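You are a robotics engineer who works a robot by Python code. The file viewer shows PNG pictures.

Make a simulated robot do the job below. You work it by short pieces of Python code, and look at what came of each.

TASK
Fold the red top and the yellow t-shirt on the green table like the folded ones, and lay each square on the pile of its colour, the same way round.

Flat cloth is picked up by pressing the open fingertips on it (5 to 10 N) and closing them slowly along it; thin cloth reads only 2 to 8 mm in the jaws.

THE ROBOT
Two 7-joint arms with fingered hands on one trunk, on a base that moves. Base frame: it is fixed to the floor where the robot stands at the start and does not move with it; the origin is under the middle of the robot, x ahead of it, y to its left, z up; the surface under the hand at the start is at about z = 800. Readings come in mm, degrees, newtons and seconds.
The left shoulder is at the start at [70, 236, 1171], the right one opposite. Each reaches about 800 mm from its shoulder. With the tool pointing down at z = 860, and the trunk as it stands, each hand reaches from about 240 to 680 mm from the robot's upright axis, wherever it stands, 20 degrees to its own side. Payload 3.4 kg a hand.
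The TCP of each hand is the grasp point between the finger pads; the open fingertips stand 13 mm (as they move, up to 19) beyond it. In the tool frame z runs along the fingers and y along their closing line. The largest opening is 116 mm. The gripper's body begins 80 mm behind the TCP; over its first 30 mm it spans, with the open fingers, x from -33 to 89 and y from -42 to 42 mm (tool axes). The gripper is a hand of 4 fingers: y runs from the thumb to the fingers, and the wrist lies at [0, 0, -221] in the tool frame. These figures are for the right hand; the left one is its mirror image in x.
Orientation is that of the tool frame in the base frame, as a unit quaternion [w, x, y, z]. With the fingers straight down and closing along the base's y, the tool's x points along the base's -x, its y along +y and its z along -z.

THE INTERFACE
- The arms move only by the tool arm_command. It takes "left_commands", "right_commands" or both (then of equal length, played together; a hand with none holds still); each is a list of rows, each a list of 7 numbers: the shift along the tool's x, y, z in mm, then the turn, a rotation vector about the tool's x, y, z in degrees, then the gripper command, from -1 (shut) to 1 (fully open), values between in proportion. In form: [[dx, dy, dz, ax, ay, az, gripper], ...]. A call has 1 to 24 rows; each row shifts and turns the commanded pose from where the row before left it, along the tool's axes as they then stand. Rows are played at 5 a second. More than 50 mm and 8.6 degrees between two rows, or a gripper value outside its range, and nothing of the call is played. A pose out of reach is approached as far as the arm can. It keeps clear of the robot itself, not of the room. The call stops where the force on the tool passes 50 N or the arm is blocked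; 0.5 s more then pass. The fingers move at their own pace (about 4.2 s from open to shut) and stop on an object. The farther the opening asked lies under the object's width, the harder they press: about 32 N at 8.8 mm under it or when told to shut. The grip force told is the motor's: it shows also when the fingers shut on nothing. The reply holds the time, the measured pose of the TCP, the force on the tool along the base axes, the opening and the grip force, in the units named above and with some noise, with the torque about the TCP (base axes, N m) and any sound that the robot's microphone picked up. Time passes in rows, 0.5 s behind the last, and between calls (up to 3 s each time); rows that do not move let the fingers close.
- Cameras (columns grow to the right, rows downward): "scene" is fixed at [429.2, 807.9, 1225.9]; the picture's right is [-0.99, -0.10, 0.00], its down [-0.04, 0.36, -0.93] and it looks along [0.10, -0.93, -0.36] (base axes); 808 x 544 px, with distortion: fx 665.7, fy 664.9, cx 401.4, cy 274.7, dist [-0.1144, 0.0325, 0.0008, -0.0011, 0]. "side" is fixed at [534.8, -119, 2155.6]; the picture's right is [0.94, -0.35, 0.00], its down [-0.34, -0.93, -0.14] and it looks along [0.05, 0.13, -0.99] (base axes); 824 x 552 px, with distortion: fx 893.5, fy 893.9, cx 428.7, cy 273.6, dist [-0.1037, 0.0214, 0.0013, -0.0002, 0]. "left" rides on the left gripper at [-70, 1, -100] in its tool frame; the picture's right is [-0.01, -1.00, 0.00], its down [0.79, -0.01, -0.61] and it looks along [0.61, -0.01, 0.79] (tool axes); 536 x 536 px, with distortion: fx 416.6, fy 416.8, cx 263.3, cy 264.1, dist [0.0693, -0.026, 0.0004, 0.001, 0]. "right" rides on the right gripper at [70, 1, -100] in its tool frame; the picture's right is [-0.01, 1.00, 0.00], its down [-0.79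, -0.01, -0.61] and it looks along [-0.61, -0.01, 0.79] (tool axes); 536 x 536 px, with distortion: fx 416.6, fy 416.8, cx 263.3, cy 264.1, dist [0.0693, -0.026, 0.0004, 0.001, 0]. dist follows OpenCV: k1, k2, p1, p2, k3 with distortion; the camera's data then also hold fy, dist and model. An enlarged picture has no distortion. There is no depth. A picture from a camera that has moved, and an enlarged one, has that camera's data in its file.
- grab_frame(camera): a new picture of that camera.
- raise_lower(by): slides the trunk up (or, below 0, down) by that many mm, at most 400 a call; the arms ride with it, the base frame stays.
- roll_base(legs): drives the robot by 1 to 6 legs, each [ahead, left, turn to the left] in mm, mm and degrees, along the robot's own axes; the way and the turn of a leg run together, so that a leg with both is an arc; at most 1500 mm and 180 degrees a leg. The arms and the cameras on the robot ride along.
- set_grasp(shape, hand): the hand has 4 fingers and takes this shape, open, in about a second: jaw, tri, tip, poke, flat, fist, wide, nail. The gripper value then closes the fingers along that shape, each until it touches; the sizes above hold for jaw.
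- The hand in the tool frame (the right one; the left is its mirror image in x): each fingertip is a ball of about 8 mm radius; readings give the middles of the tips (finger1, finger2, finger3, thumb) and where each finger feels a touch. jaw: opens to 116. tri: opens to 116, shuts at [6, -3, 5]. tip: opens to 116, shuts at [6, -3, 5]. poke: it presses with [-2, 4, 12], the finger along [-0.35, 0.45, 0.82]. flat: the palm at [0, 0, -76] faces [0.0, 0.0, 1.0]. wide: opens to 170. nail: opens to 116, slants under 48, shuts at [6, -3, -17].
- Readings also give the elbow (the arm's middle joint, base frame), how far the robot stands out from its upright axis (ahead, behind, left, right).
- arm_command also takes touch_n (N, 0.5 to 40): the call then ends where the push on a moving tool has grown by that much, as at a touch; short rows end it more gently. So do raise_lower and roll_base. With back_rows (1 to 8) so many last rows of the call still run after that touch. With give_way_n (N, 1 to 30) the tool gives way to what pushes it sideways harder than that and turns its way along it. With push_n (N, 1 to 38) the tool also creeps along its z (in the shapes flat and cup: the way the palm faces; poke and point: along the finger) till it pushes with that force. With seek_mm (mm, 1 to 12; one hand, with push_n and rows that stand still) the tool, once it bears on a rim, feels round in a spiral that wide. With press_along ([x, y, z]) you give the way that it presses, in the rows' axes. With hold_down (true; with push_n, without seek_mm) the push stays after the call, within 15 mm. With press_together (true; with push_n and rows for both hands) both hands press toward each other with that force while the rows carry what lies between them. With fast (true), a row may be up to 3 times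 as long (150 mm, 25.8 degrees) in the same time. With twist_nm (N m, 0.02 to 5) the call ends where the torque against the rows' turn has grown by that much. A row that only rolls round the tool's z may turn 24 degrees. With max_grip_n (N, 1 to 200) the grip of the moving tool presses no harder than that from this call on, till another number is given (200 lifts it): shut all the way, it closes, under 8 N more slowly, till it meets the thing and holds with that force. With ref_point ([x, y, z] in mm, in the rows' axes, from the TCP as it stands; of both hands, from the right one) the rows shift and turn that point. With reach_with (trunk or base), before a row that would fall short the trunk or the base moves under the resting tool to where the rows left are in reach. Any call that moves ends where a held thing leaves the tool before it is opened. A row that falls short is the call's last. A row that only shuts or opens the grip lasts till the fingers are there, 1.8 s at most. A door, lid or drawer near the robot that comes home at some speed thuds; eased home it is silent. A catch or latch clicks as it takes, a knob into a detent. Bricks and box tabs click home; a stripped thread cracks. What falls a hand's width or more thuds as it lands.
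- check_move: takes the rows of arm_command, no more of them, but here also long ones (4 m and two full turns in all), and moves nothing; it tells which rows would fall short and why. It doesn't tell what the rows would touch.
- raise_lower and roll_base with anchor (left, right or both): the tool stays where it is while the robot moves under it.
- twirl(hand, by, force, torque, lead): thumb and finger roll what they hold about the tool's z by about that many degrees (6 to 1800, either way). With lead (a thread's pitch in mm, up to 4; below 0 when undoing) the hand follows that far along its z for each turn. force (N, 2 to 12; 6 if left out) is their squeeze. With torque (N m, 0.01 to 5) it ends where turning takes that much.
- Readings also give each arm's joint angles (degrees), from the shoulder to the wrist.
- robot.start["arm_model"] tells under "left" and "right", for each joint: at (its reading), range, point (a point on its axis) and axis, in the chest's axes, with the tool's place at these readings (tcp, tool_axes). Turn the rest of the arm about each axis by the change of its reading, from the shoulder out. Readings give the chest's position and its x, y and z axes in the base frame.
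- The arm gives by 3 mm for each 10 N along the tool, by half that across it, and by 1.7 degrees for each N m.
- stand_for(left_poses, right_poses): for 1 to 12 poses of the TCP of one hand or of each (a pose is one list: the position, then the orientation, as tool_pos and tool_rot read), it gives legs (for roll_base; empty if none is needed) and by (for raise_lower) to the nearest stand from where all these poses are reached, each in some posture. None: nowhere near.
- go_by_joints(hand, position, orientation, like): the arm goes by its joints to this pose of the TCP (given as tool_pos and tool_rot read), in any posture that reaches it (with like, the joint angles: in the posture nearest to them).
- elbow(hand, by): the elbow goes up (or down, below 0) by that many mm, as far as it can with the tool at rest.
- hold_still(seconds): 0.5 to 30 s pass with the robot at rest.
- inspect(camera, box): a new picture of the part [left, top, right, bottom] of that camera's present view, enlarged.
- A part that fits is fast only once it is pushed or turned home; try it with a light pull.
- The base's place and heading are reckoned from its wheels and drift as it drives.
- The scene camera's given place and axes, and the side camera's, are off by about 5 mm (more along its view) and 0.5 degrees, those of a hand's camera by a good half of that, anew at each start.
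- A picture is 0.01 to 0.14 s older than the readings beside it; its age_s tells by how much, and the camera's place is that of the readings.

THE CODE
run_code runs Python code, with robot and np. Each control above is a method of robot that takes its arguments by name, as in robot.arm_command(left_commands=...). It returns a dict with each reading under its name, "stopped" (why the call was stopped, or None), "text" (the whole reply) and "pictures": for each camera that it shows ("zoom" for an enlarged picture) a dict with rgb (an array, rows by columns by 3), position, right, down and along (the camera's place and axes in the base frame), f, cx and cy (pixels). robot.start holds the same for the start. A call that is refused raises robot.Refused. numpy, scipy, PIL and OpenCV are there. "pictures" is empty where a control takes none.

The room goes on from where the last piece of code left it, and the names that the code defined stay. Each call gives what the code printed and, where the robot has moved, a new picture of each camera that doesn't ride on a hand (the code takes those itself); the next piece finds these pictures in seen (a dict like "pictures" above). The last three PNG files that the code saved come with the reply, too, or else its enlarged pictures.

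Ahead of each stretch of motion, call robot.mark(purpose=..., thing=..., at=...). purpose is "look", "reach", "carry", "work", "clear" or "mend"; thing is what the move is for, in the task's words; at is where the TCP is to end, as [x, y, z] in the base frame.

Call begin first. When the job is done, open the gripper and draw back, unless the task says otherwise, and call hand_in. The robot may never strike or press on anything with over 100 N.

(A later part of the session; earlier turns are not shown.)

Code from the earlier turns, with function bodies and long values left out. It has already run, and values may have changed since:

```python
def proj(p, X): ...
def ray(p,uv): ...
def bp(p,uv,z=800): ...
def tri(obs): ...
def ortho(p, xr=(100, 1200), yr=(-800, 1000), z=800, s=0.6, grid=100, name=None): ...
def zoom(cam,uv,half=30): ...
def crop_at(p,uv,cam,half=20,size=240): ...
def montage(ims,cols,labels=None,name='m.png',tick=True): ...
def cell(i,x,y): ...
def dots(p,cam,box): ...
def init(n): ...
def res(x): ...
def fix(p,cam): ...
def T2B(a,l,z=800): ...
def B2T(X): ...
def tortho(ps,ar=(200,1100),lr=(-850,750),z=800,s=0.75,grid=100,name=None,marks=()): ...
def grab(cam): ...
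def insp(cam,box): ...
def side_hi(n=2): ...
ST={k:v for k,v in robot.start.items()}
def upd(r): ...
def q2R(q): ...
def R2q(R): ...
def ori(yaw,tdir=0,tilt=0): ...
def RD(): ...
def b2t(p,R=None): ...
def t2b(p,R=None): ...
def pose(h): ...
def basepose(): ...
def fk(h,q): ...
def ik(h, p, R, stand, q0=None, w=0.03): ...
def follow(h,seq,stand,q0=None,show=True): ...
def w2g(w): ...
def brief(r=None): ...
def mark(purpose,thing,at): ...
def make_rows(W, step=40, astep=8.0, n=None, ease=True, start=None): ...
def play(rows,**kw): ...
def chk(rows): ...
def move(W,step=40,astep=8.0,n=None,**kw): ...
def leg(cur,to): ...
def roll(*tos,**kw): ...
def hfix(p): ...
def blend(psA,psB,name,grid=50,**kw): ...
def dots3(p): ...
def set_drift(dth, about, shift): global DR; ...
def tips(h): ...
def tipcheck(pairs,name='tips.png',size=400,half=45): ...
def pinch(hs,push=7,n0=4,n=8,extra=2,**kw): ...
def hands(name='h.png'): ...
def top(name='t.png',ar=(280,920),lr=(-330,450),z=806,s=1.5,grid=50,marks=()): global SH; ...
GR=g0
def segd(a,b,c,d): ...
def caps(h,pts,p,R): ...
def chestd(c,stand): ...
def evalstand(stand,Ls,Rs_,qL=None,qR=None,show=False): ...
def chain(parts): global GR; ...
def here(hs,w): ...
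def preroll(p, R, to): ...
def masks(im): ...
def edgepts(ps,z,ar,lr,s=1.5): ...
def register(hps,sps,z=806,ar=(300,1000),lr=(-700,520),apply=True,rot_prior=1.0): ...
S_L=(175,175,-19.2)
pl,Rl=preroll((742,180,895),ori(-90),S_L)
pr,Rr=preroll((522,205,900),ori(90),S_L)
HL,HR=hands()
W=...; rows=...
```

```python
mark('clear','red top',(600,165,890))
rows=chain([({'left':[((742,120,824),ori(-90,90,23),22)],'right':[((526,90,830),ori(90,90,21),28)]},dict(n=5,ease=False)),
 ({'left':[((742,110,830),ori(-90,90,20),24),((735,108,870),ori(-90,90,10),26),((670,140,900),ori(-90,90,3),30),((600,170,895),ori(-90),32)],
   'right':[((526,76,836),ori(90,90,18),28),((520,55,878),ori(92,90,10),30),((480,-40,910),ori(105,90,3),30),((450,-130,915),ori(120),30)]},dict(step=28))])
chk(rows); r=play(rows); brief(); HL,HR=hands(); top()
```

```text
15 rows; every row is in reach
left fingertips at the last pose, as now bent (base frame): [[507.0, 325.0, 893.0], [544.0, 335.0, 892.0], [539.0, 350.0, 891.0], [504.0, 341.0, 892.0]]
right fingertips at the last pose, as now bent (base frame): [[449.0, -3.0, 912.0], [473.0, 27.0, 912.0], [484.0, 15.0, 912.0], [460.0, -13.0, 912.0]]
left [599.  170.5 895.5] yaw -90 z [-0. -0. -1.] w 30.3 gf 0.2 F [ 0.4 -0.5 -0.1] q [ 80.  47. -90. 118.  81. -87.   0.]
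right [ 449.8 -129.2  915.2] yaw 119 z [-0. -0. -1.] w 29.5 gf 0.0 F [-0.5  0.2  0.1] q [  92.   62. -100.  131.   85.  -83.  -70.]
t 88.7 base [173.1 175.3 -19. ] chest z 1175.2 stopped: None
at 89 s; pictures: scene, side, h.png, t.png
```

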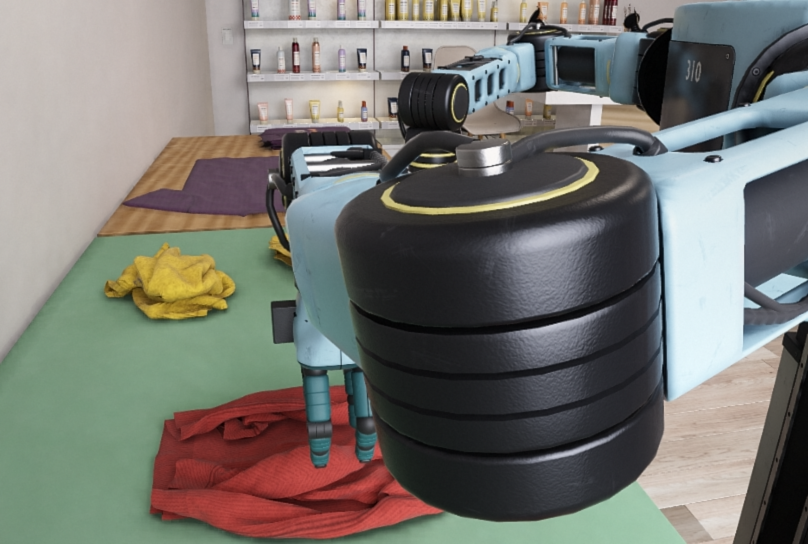

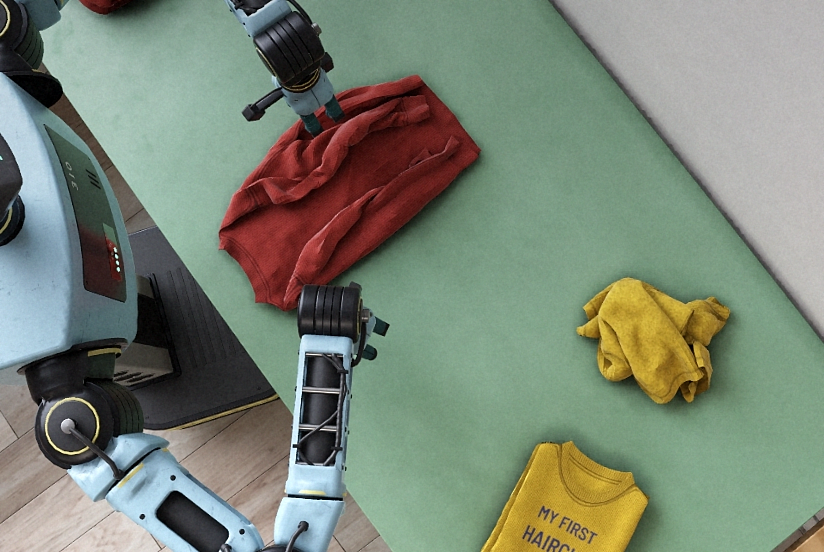

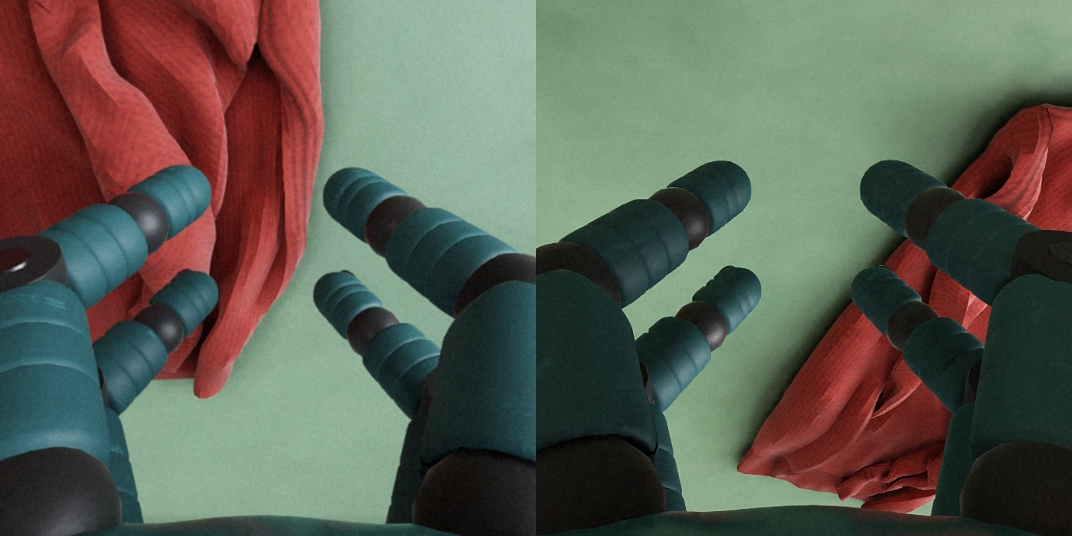

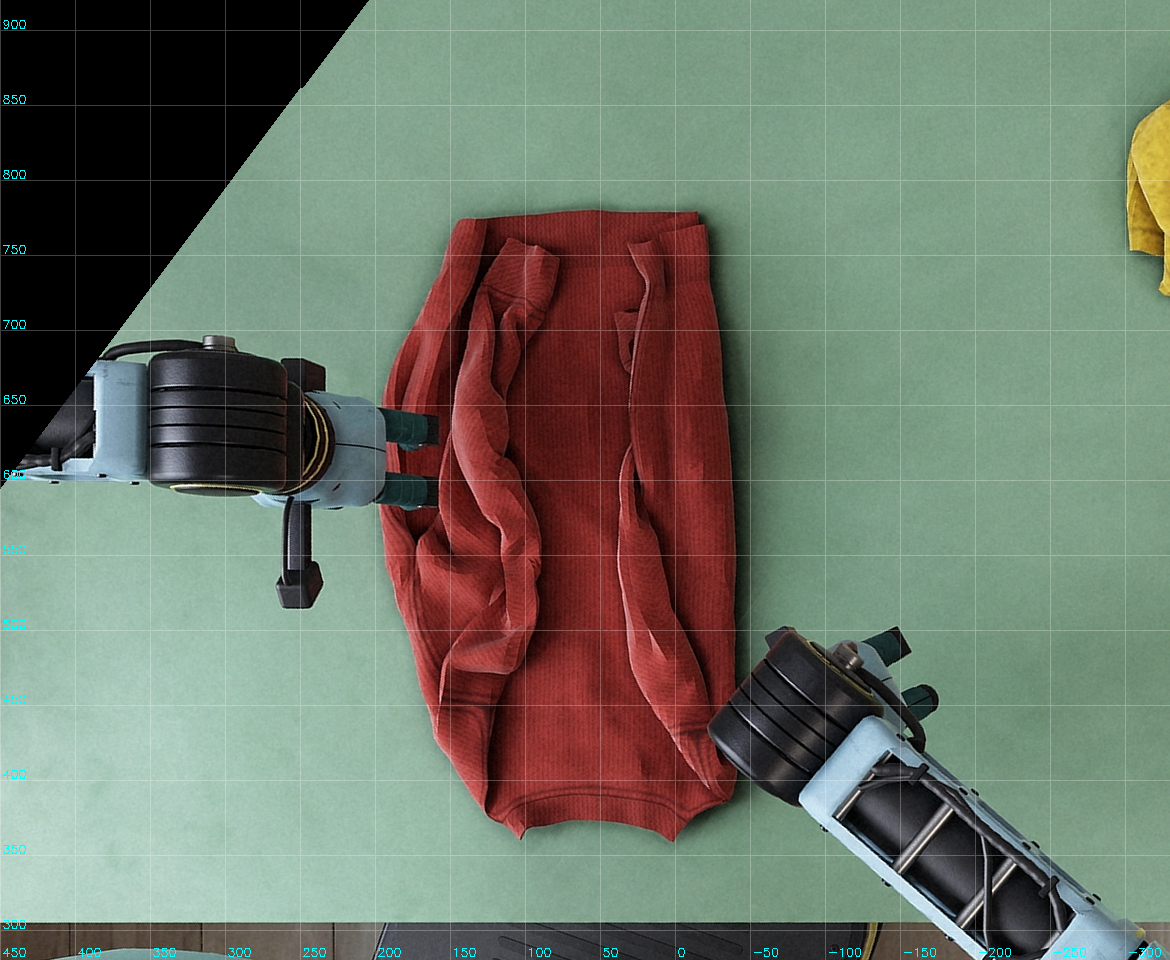

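```python
for uv in [(322,80),(324,130),(316,180),(305,250)]: print(np.round(B2T(bp(HL,uv,808)),1))
mark('mend','red top',(590,182,813))
r=move({'left':[((592,180,855),ori(-90),26),((590,182,828),ori(-90),25)]},step=20)
r=pinch(['left'],n0=5,n=7,extra=1); brief(); print(ST['left_fingertips'])
hands('h0.png')
if ST['left_width']>6:
    W={'left':[((590,175,846),ori(-90,90,3)),((590,146,868),ori(-90,90,11)),((590,118,856),ori(-90,90,20)),((590,108,836),ori(-90,90,23))]}
    r=move(W,step=13); brief()
hands(); top()
```

```text
[575.7 193.5 808. ]
[596.6 196.4 808. ]
[620.9 195.  808. ]
[662.8 192.5 808. ]
left [589.8 180.9 812.9] yaw -90 z [ 0.  0. -1.] w 10.2 gf 32.4 F [-0.2 -1.3  7.8] q [ 72.  47. -97. 115.  70. -78.   1.]
right [ 449.  -128.9  914.8] yaw 119 z [-0. -0. -1.] w 29.5 gf 0.0 F [-0.3  0.2  0.3] q [  92.   62. -100.  131.   85.  -83.  -69.]
t 93.7 base [173.  175.2 -19. ] chest z 1174.9 stopped: None
[[-18.9, 5.5, 1.6], [18.8, 8.4, 1.7], [19.6, -8.9, 3.4], [-18.0, -10.1, 2.9]]
left [589.9 108.3 833.4] yaw -90 z [ 0.    0.39 -0.92] w 9.8 gf 31.6 F [0.5 0.  0.2] q [  76.   14.  -98.   86.   79. -101.    4.]
right [ 449.3 -129.2  914.6] yaw 119 z [-0. -0. -1.] w 29.5 gf 0.1 F [-0.3 -0.2  0.2] q [  92.   62. -100.  131.   85.  -83.  -69.]
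t 96.4 base [173.1 175.3 -19. ] chest z 1174.9 stopped: None
at 96 s; pictures: scene, side, h0.png, h.png, t.png
```

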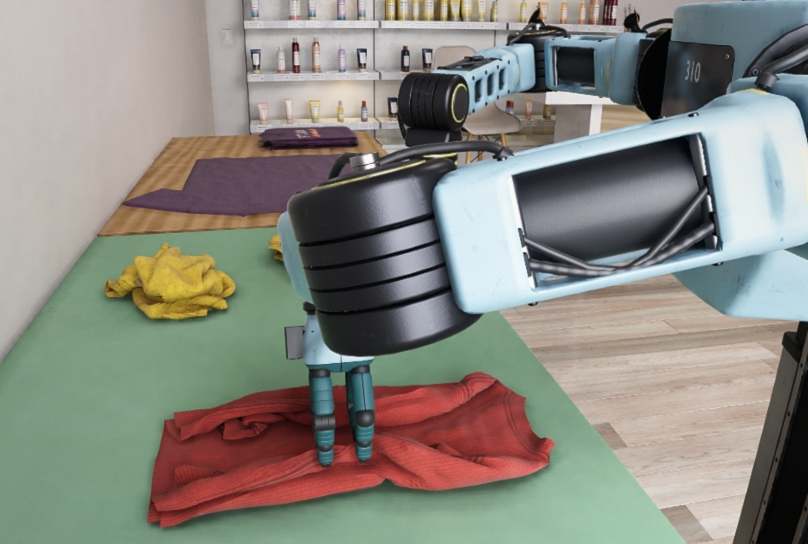

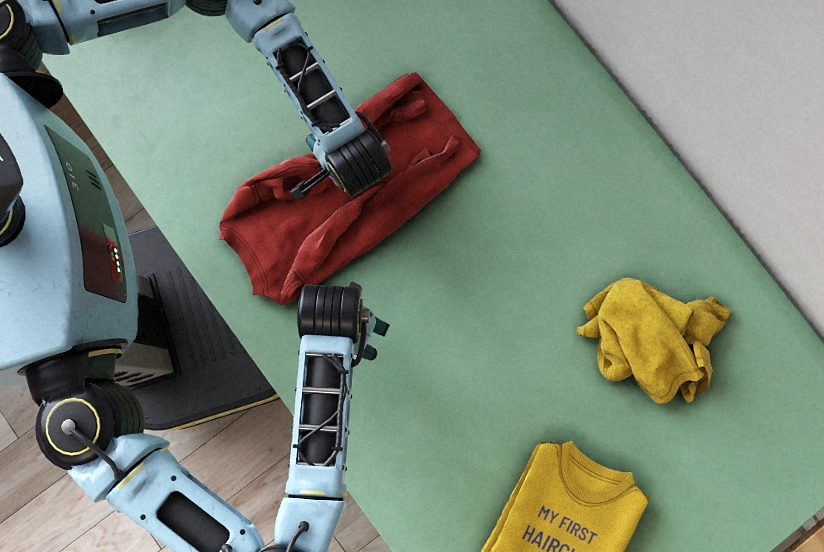

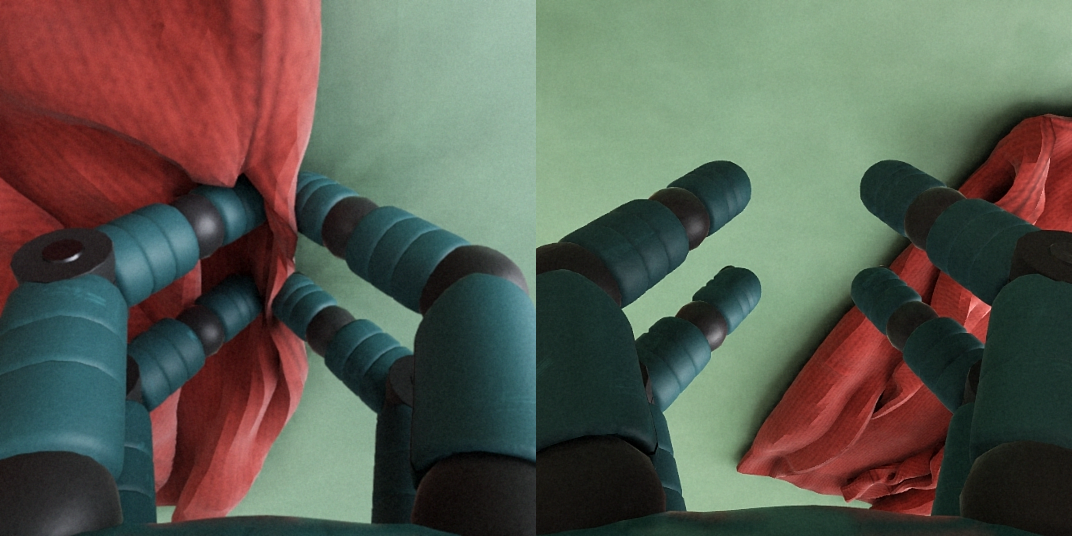

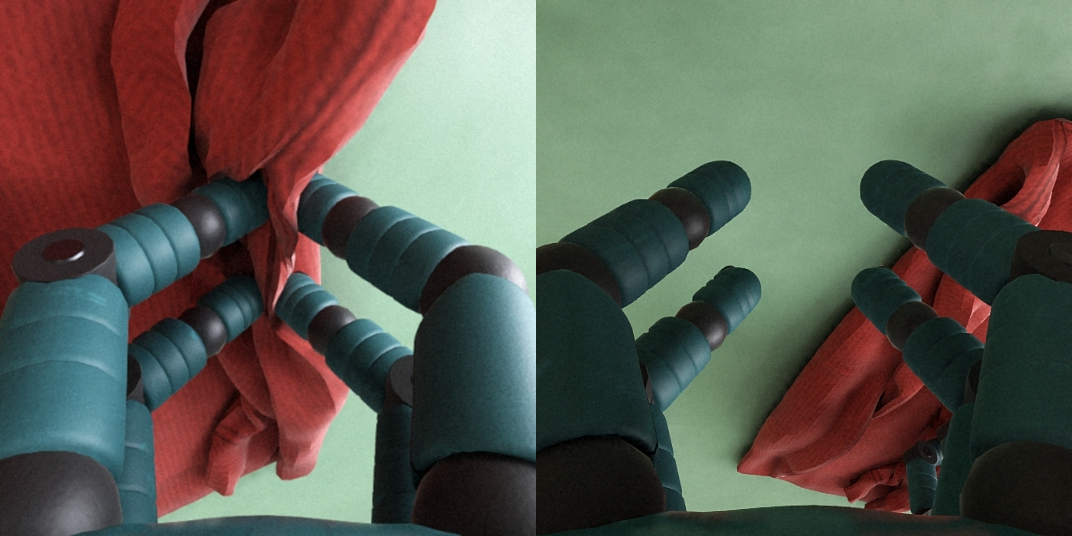

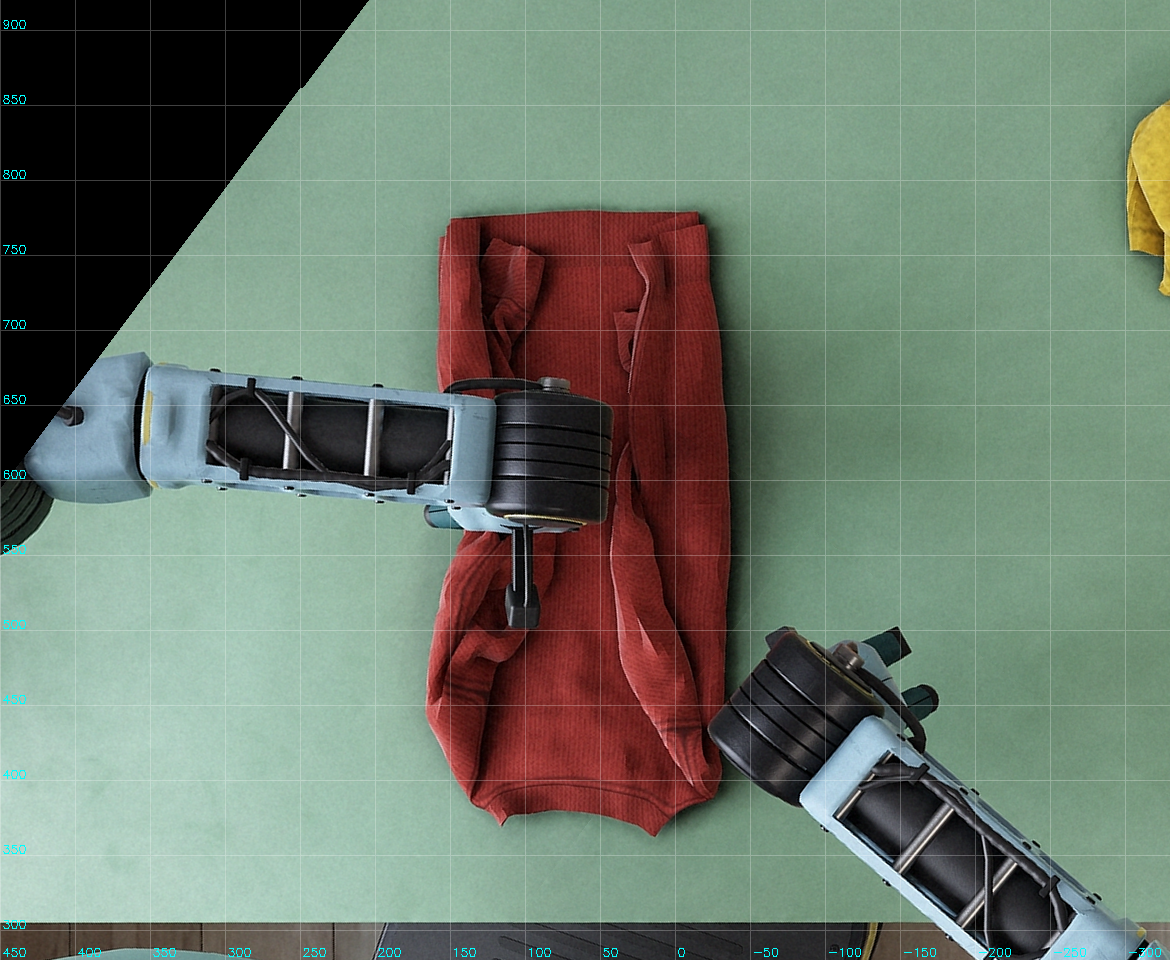

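```python
brief()
S_H=(122,64,0)
mark('clear','red top',(500,200,900))
pl,Rl=preroll((420,150,905),ori(-165),S_H); pr,Rr=preroll((420,-30,905),ori(175),S_H)
print(np.round(pl),np.round(pr))
pR,RR=pose('right')
rows=chain([({'left':[((590,106,834),ori(-90,90,23),24)],'right':[(pR,RR,30)]},dict(n=5,ease=False)),
 ({'left':[((590,98,850),ori(-90,90,20),26),((580,105,895),ori(-100,90,12),28),(pl,Rl,30)],
   'right':[(pR*.9+pr*.1,ori(122),30),(pR*.7+pr*.3,ori(130),30),(pr,Rr,30)]},dict(step=28))])
chk(rows)
```

```text
left [589.9 108.3 833.4] yaw -90 z [ 0.    0.39 -0.92] w 9.8 gf 31.6 F [0.5 0.  0.2] q [  76.   14.  -98.   86.   79. -101.    4.]
right [ 449.3 -129.2  914.6] yaw 119 z [-0. -0. -1.] w 29.5 gf 0.1 F [-0.3 -0.2  0.2] q [  92.   62. -100.  131.   85.  -83.  -69.]
t 96.4 base [173.1 175.3 -19. ] chest z 1174.9 stopped: None
[483. 160. 905.] [424. -11. 905.]
19 rows; every row is in reach
left fingertips at the last pose, as now bent (base frame): [[406.0, 310.0, 903.0], [412.0, 273.0, 903.0], [429.0, 277.0, 901.0], [421.0, 313.0, 902.0]]
right fingertips at the last pose, as now bent (base frame): [[382.0, 96.0, 900.0], [387.0, 134.0, 900.0], [433.0, 129.0, 900.0], [428.0, 92.0, 900.0]]
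at 96 s; pictures: scene, side
```

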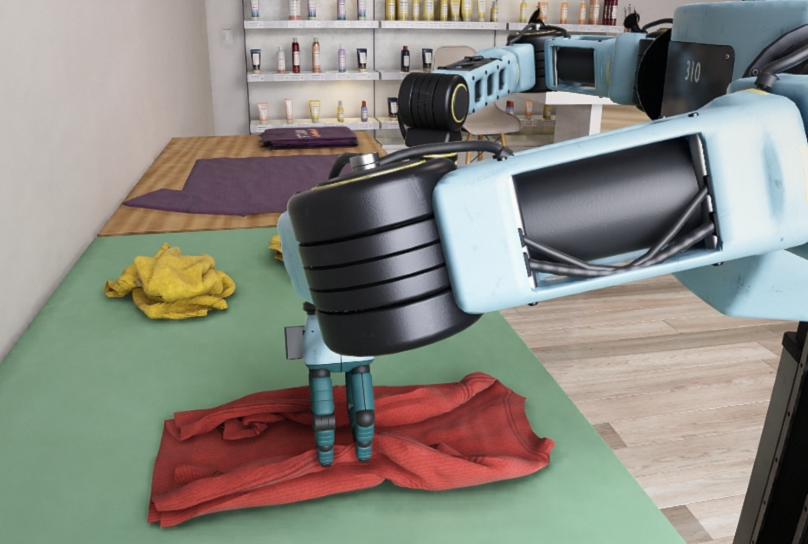

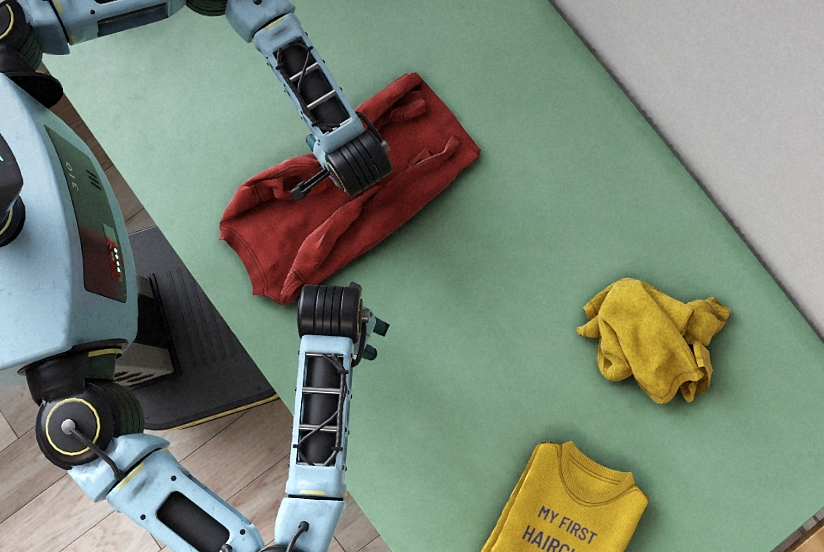

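```python
r=play(rows); brief()
def roll2(to):
    cur=basepose(); d=to[2]-cur[2]
    r=roll((to[0],to[1],cur[2]+d/0.95)); b=basepose()
    set_drift(-0.05*(b[2]-cur[2]),b[:2],(0,0)); return r
top('t0.png'); SHa=SH
mark('reach','red top',(420,150,905))
r=roll2(S_H); brief(); HL,HR=hands()
tipcheck([('left','scene'),('left','side'),('right','scene'),('right','side')])
```

```text
left [483.1 160.5 905.3] yaw 176 z [-0. -0. -1.] w 29.1 gf 0.1 F [-0.2 -0.6 -0.1] q [ 82.  41. -93. 136.  79. -88. -70.]
right [423.9 -10.4 905.3] yaw 156 z [-0.  0. -1.] w 29.5 gf 0.1 F [-0.2 -0.5  0.4] q [  89.   41. -100.  136.   82.  -83.  -79.]
t 101.4 base [173.1 175.3 -19. ] chest z 1175.3 stopped: None
left [418.7 155.  905.5] yaw -164 z [-0. -0. -1.] w 29.1 gf 0.1 F [ 0.5 -1.  -0.7] q [ 82.  41. -93. 136.  79. -88. -70.]
right [420.8 -25.7 905.3] yaw 176 z [ 0.    0.01 -1.  ] w 29.5 gf 0.1 F [ 0.2 -0.1  0.5] q [  89.   41. -100.  136.   82.  -83.  -79.]
t 103.3 base [127.2  62.6   0.4] chest z 1175.3 stopped: None
at 103 s; pictures: scene, side, t0.png, h.png, tips.png
```

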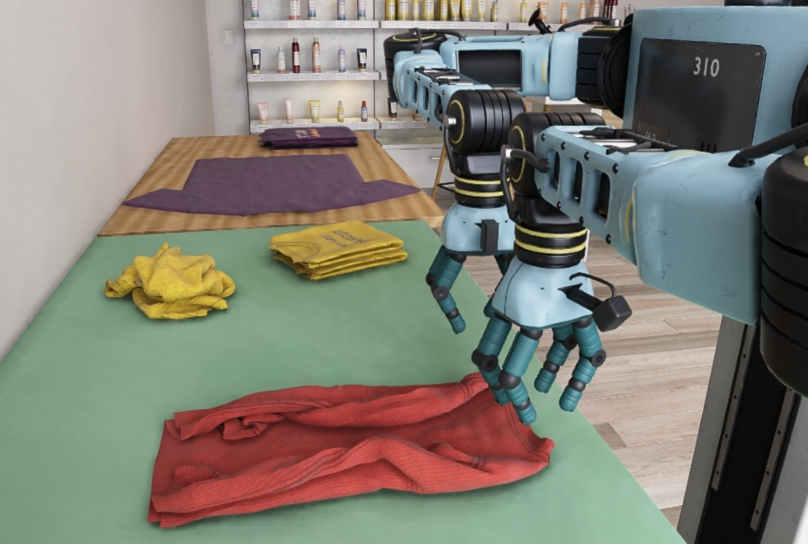

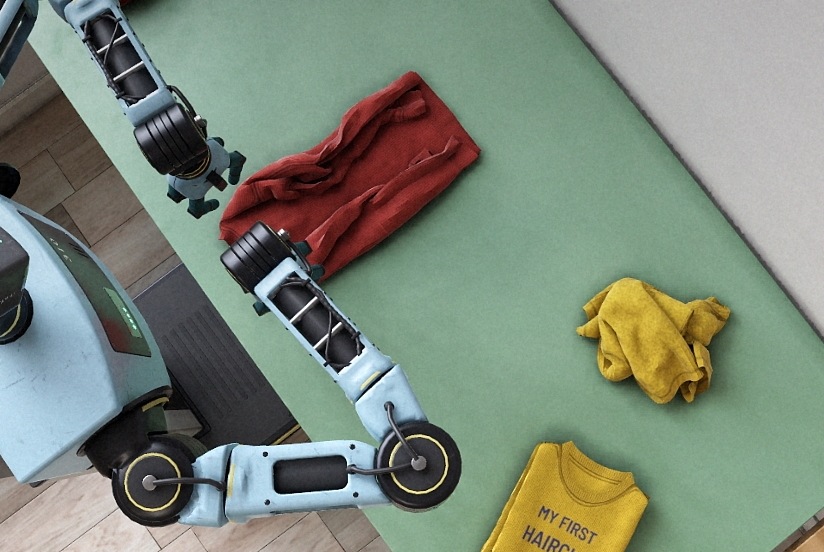

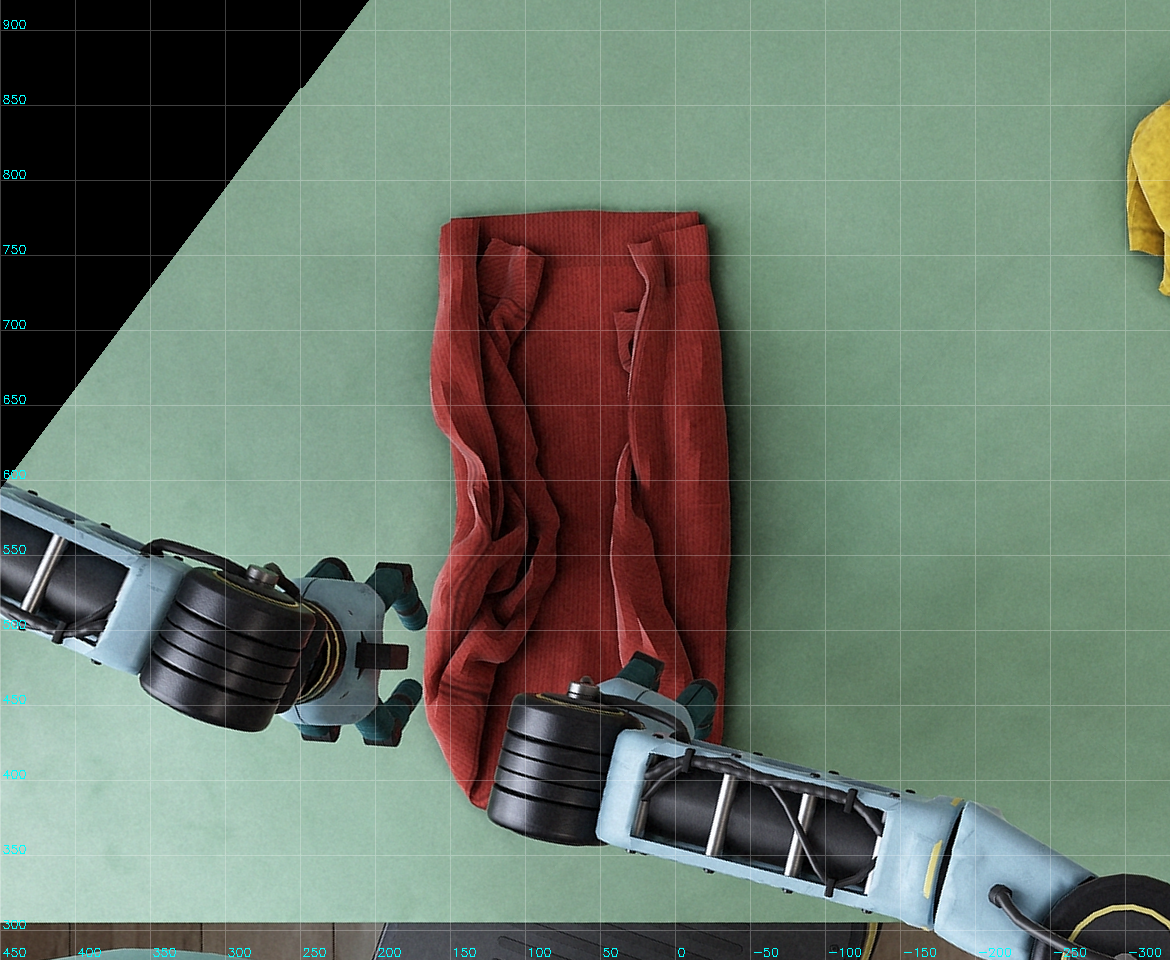

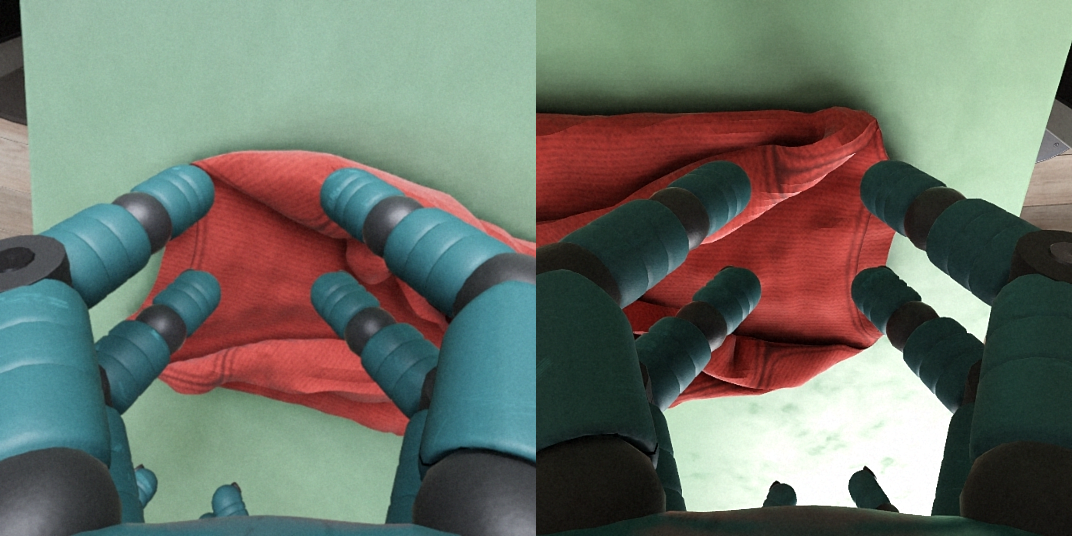

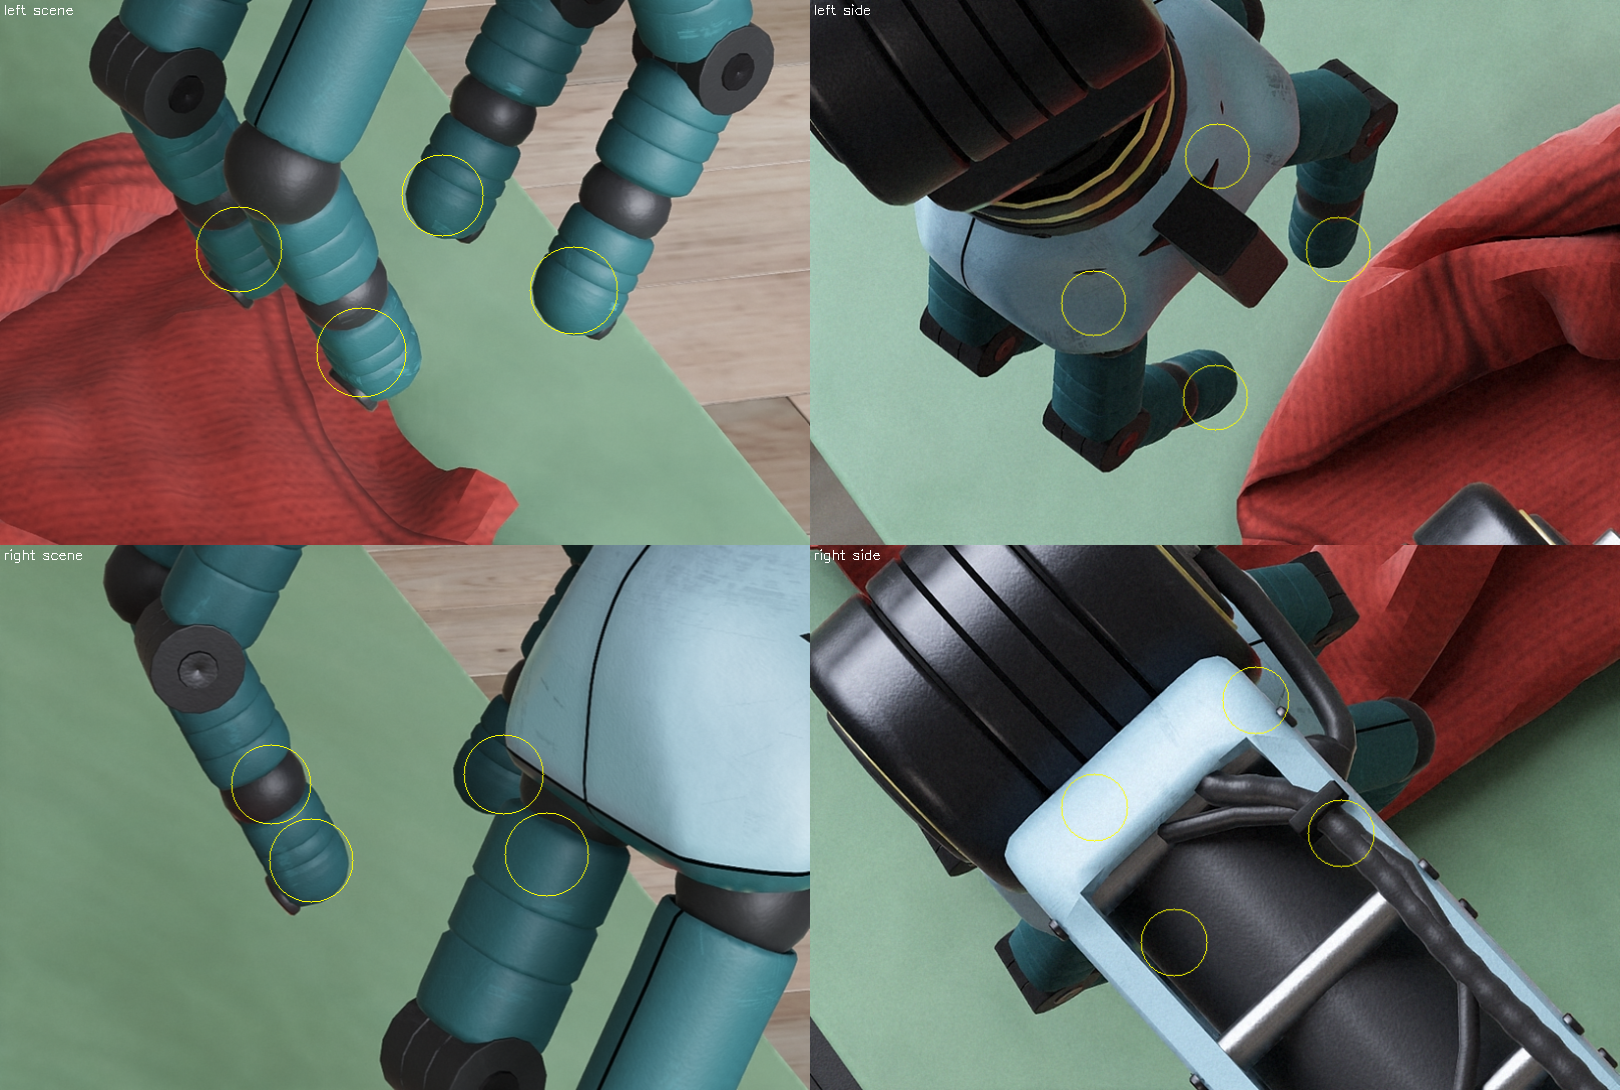

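```python
set_drift(0,(0,0),(0,2.5))
mark('reach','red top',(403,132,813))
W={'left':[((405,137,865),ori(170,-90,3),30),((403,132,830),ori(166,-90,3),30)],'right':[((404,-9,865),ori(183,90,3),30),((402,-4,830),ori(185,90,3),30)]}
rows,_=make_rows(W,step=20); chk(rows); r=play(rows); brief(); hands('h0.png');
```

```text
6 rows; every row is in reach
left fingertips at the last pose, as now bent (base frame): [[321.0, 263.0, 823.0], [323.0, 225.0, 825.0], [369.0, 228.0, 826.0], [367.0, 265.0, 824.0]]
right fingertips at the last pose, as now bent (base frame): [[371.0, 89.0, 823.0], [356.0, 124.0, 825.0], [399.0, 142.0, 826.0], [413.0, 108.0, 824.0]]
left [403.7 131.9 829.8] yaw 166 z [-0.   -0.05 -1.  ] w 29.1 gf 0.0 F [ 0.1 -0.3 -0.3] q [  75.   36. -104.  131.   65.  -79.  -96.]
right [401.8  -3.5 829.9] yaw -175 z [-0.    0.05 -1.  ] w 29.5 gf 0.0 F [-0.2  0.1  0.8] q [  80.   37. -108.  133.   66.  -75.  -85.]
t 106.0 base [127.1  65.    0.5] chest z 1175.3 stopped: None
at 106 s; pictures: scene, side, h0.png
```

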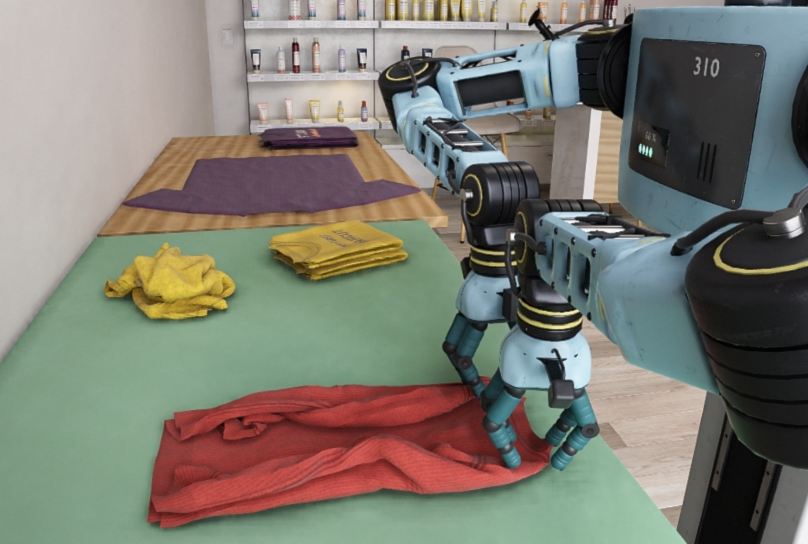

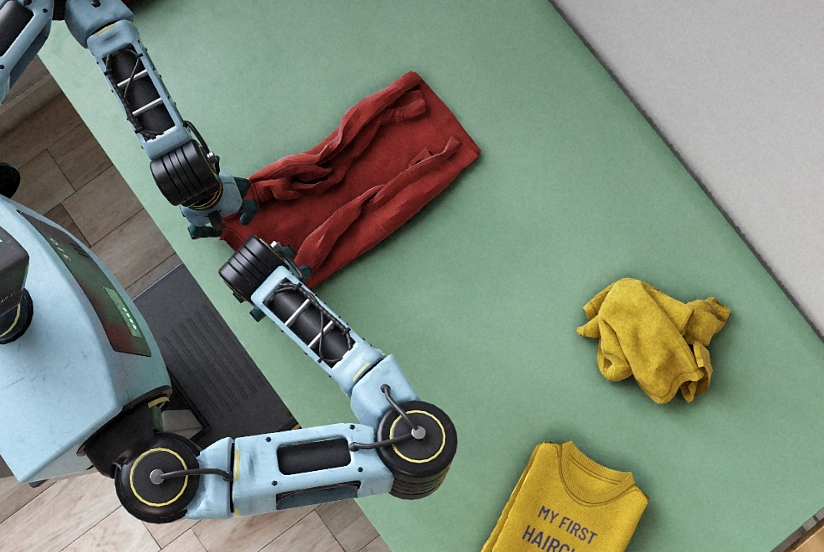

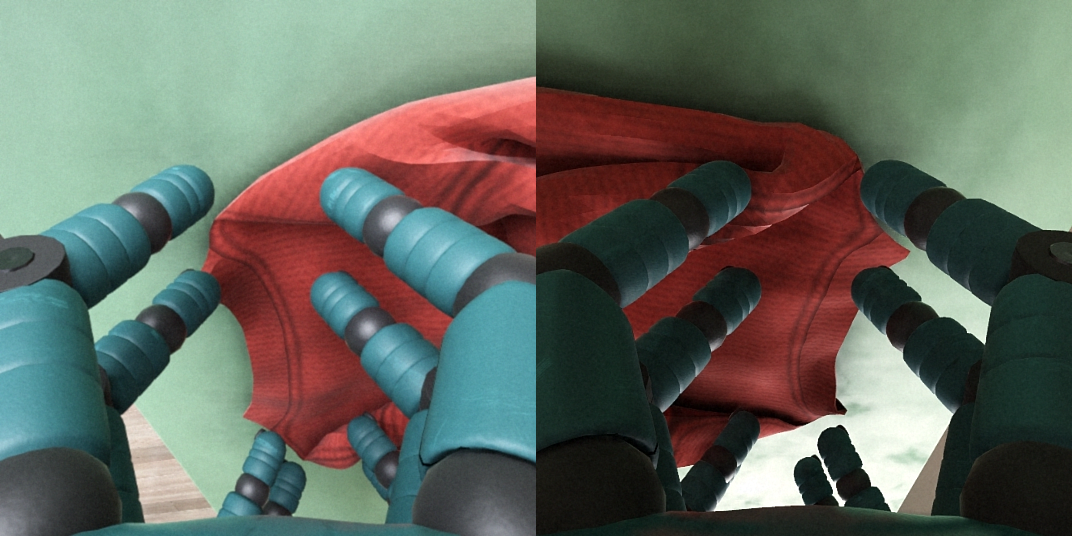

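```python
r=pinch(['left','right'],n0=5,n=7,extra=1); brief(); print(ST['left_fingertips'],ST['right_fingertips']); hands(); top()
```

```text
STOPPED stopped in row 6 (left hand): the held thing left the tool; the commanded pose is now the measured one
left [403.2 131.4 817.7] yaw 166 z [ 0.   -0.05 -1.  ] w 25.3 gf 0.1 F [-1.2 -0.5  6.3] q [  73.   35. -105.  130.   63.  -78.  -96.]
right [401.5  -2.8 821.2] yaw -175 z [-0.01  0.05 -1.  ] w 13.2 gf 4.7 F [-0.4 -0.5  0.9] q [  79.   36. -109.  132.   65.  -75.  -85.]
t 108.2 base [127.   64.9   0.5] chest z 1175.4 stopped: stopped in row 6 (left hand): the held thing left the tool; the commanded pose is now the measured one
[[-18.7, 19.9, 4.4], [18.3, 19.7, 4.3], [18.8, -20.4, 3.9], [-18.4, -23.2, 5.2]] [[18.8, 9.4, 1.7], [-19.3, 9.3, 2.4], [-19.4, -8.9, 2.0], [17.8, -10.8, 3.1]]
at 109 s; pictures: scene, side, h.png, t.png
```

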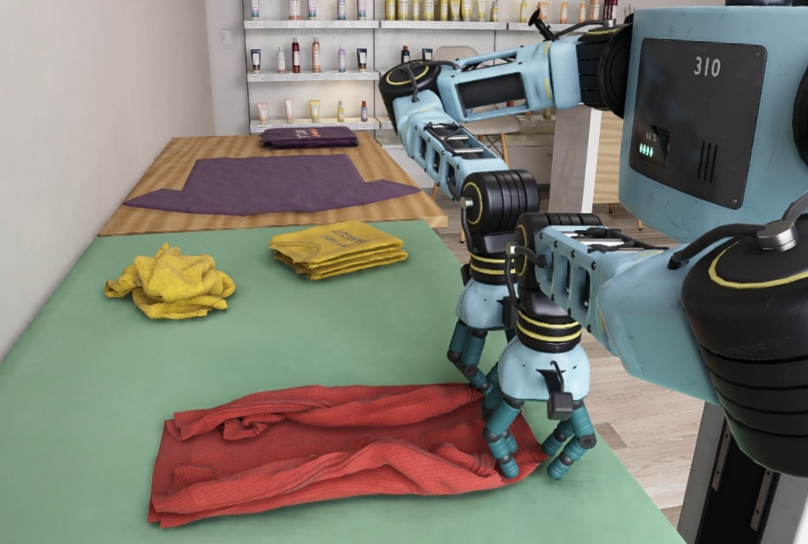

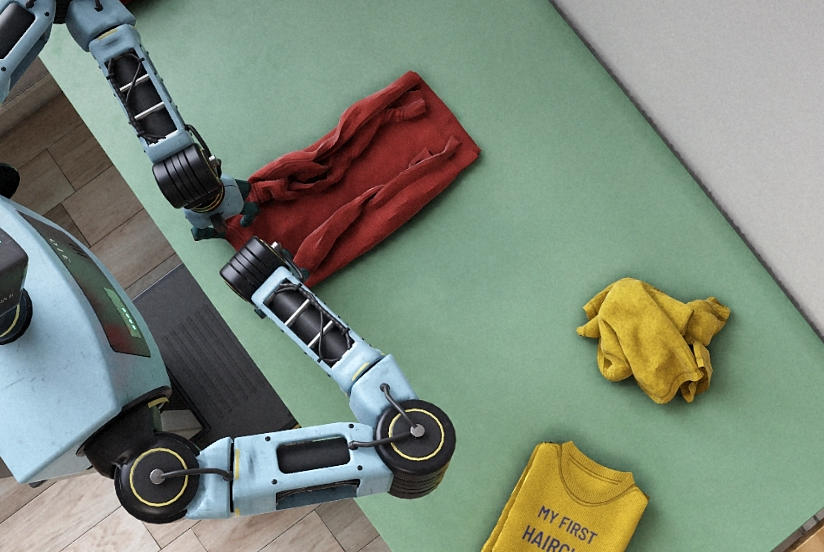

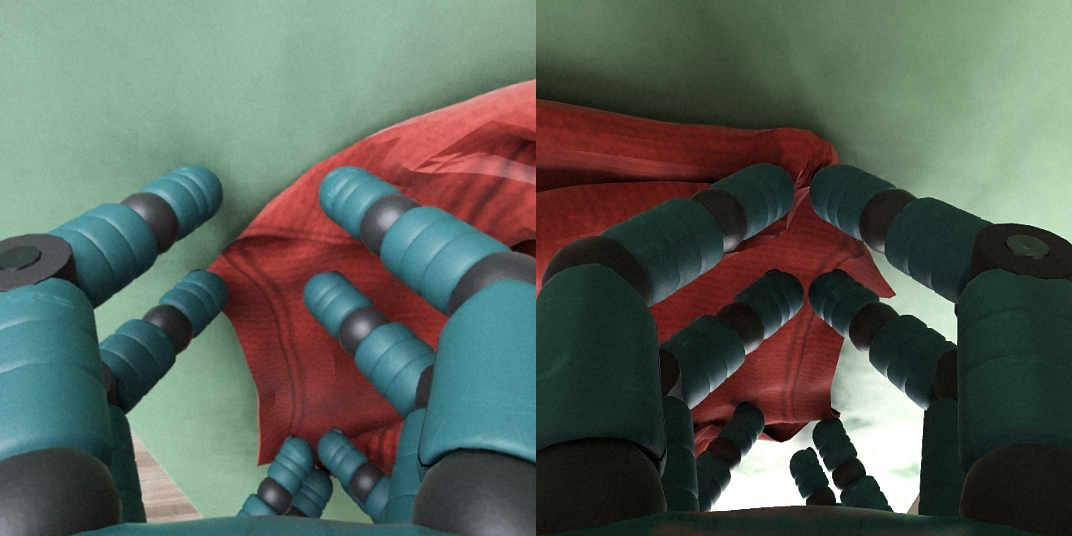

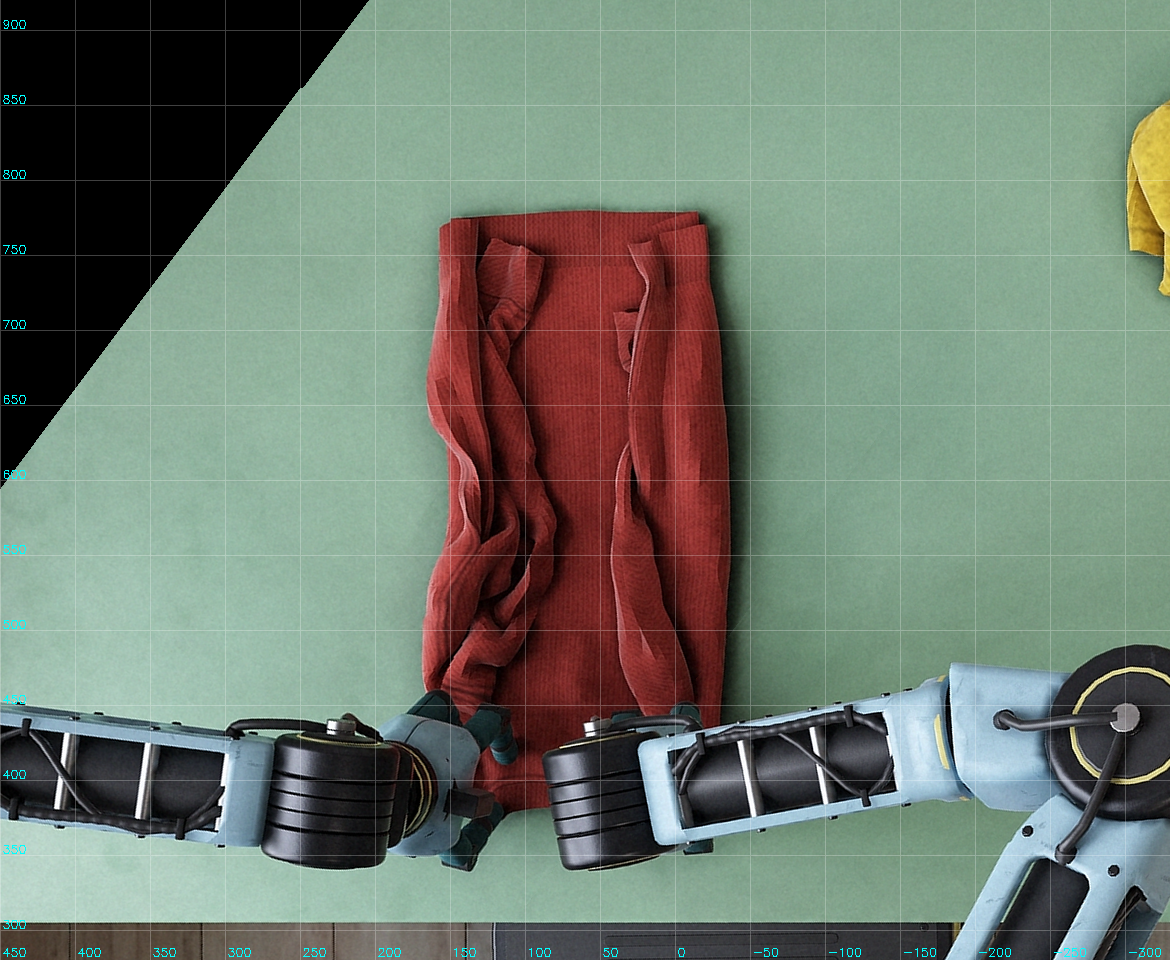

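```python
mark('mend','red top',(402,-4,813))
GR['left']=w2g(26); GR['right']=w2g(13)
pL,RL=pose('left'); pR,RR=pose('right')
r=move({'left':[(pL,RL,26)],'right':[(pR+[0,0,1],RR,30)]},n=4)
r=play({h:[[0,0,0,0,0,0,GR[h]]]*6 for h in ('left','right')},push_n=8); brief(); hands('h0.png');
```

```text
left [404.4 130.6 816.5] yaw 166 z [ 0.01 -0.05 -1.  ] w 25.5 gf 0.0 F [ 0.6 -1.6  9.4] q [  73.   35. -105.  130.   63.  -78.  -96.]
right [401.5  -3.  816.6] yaw -175 z [ 0.    0.05 -1.  ] w 30.0 gf 0.1 F [-0.8 -0.1  7.2] q [  78.   36. -110.  132.   64.  -74.  -84.]
t 112.4 base [127.1  64.9   0.5] chest z 1175.4 stopped: None
at 113 s; pictures: scene, side, h0.png
```

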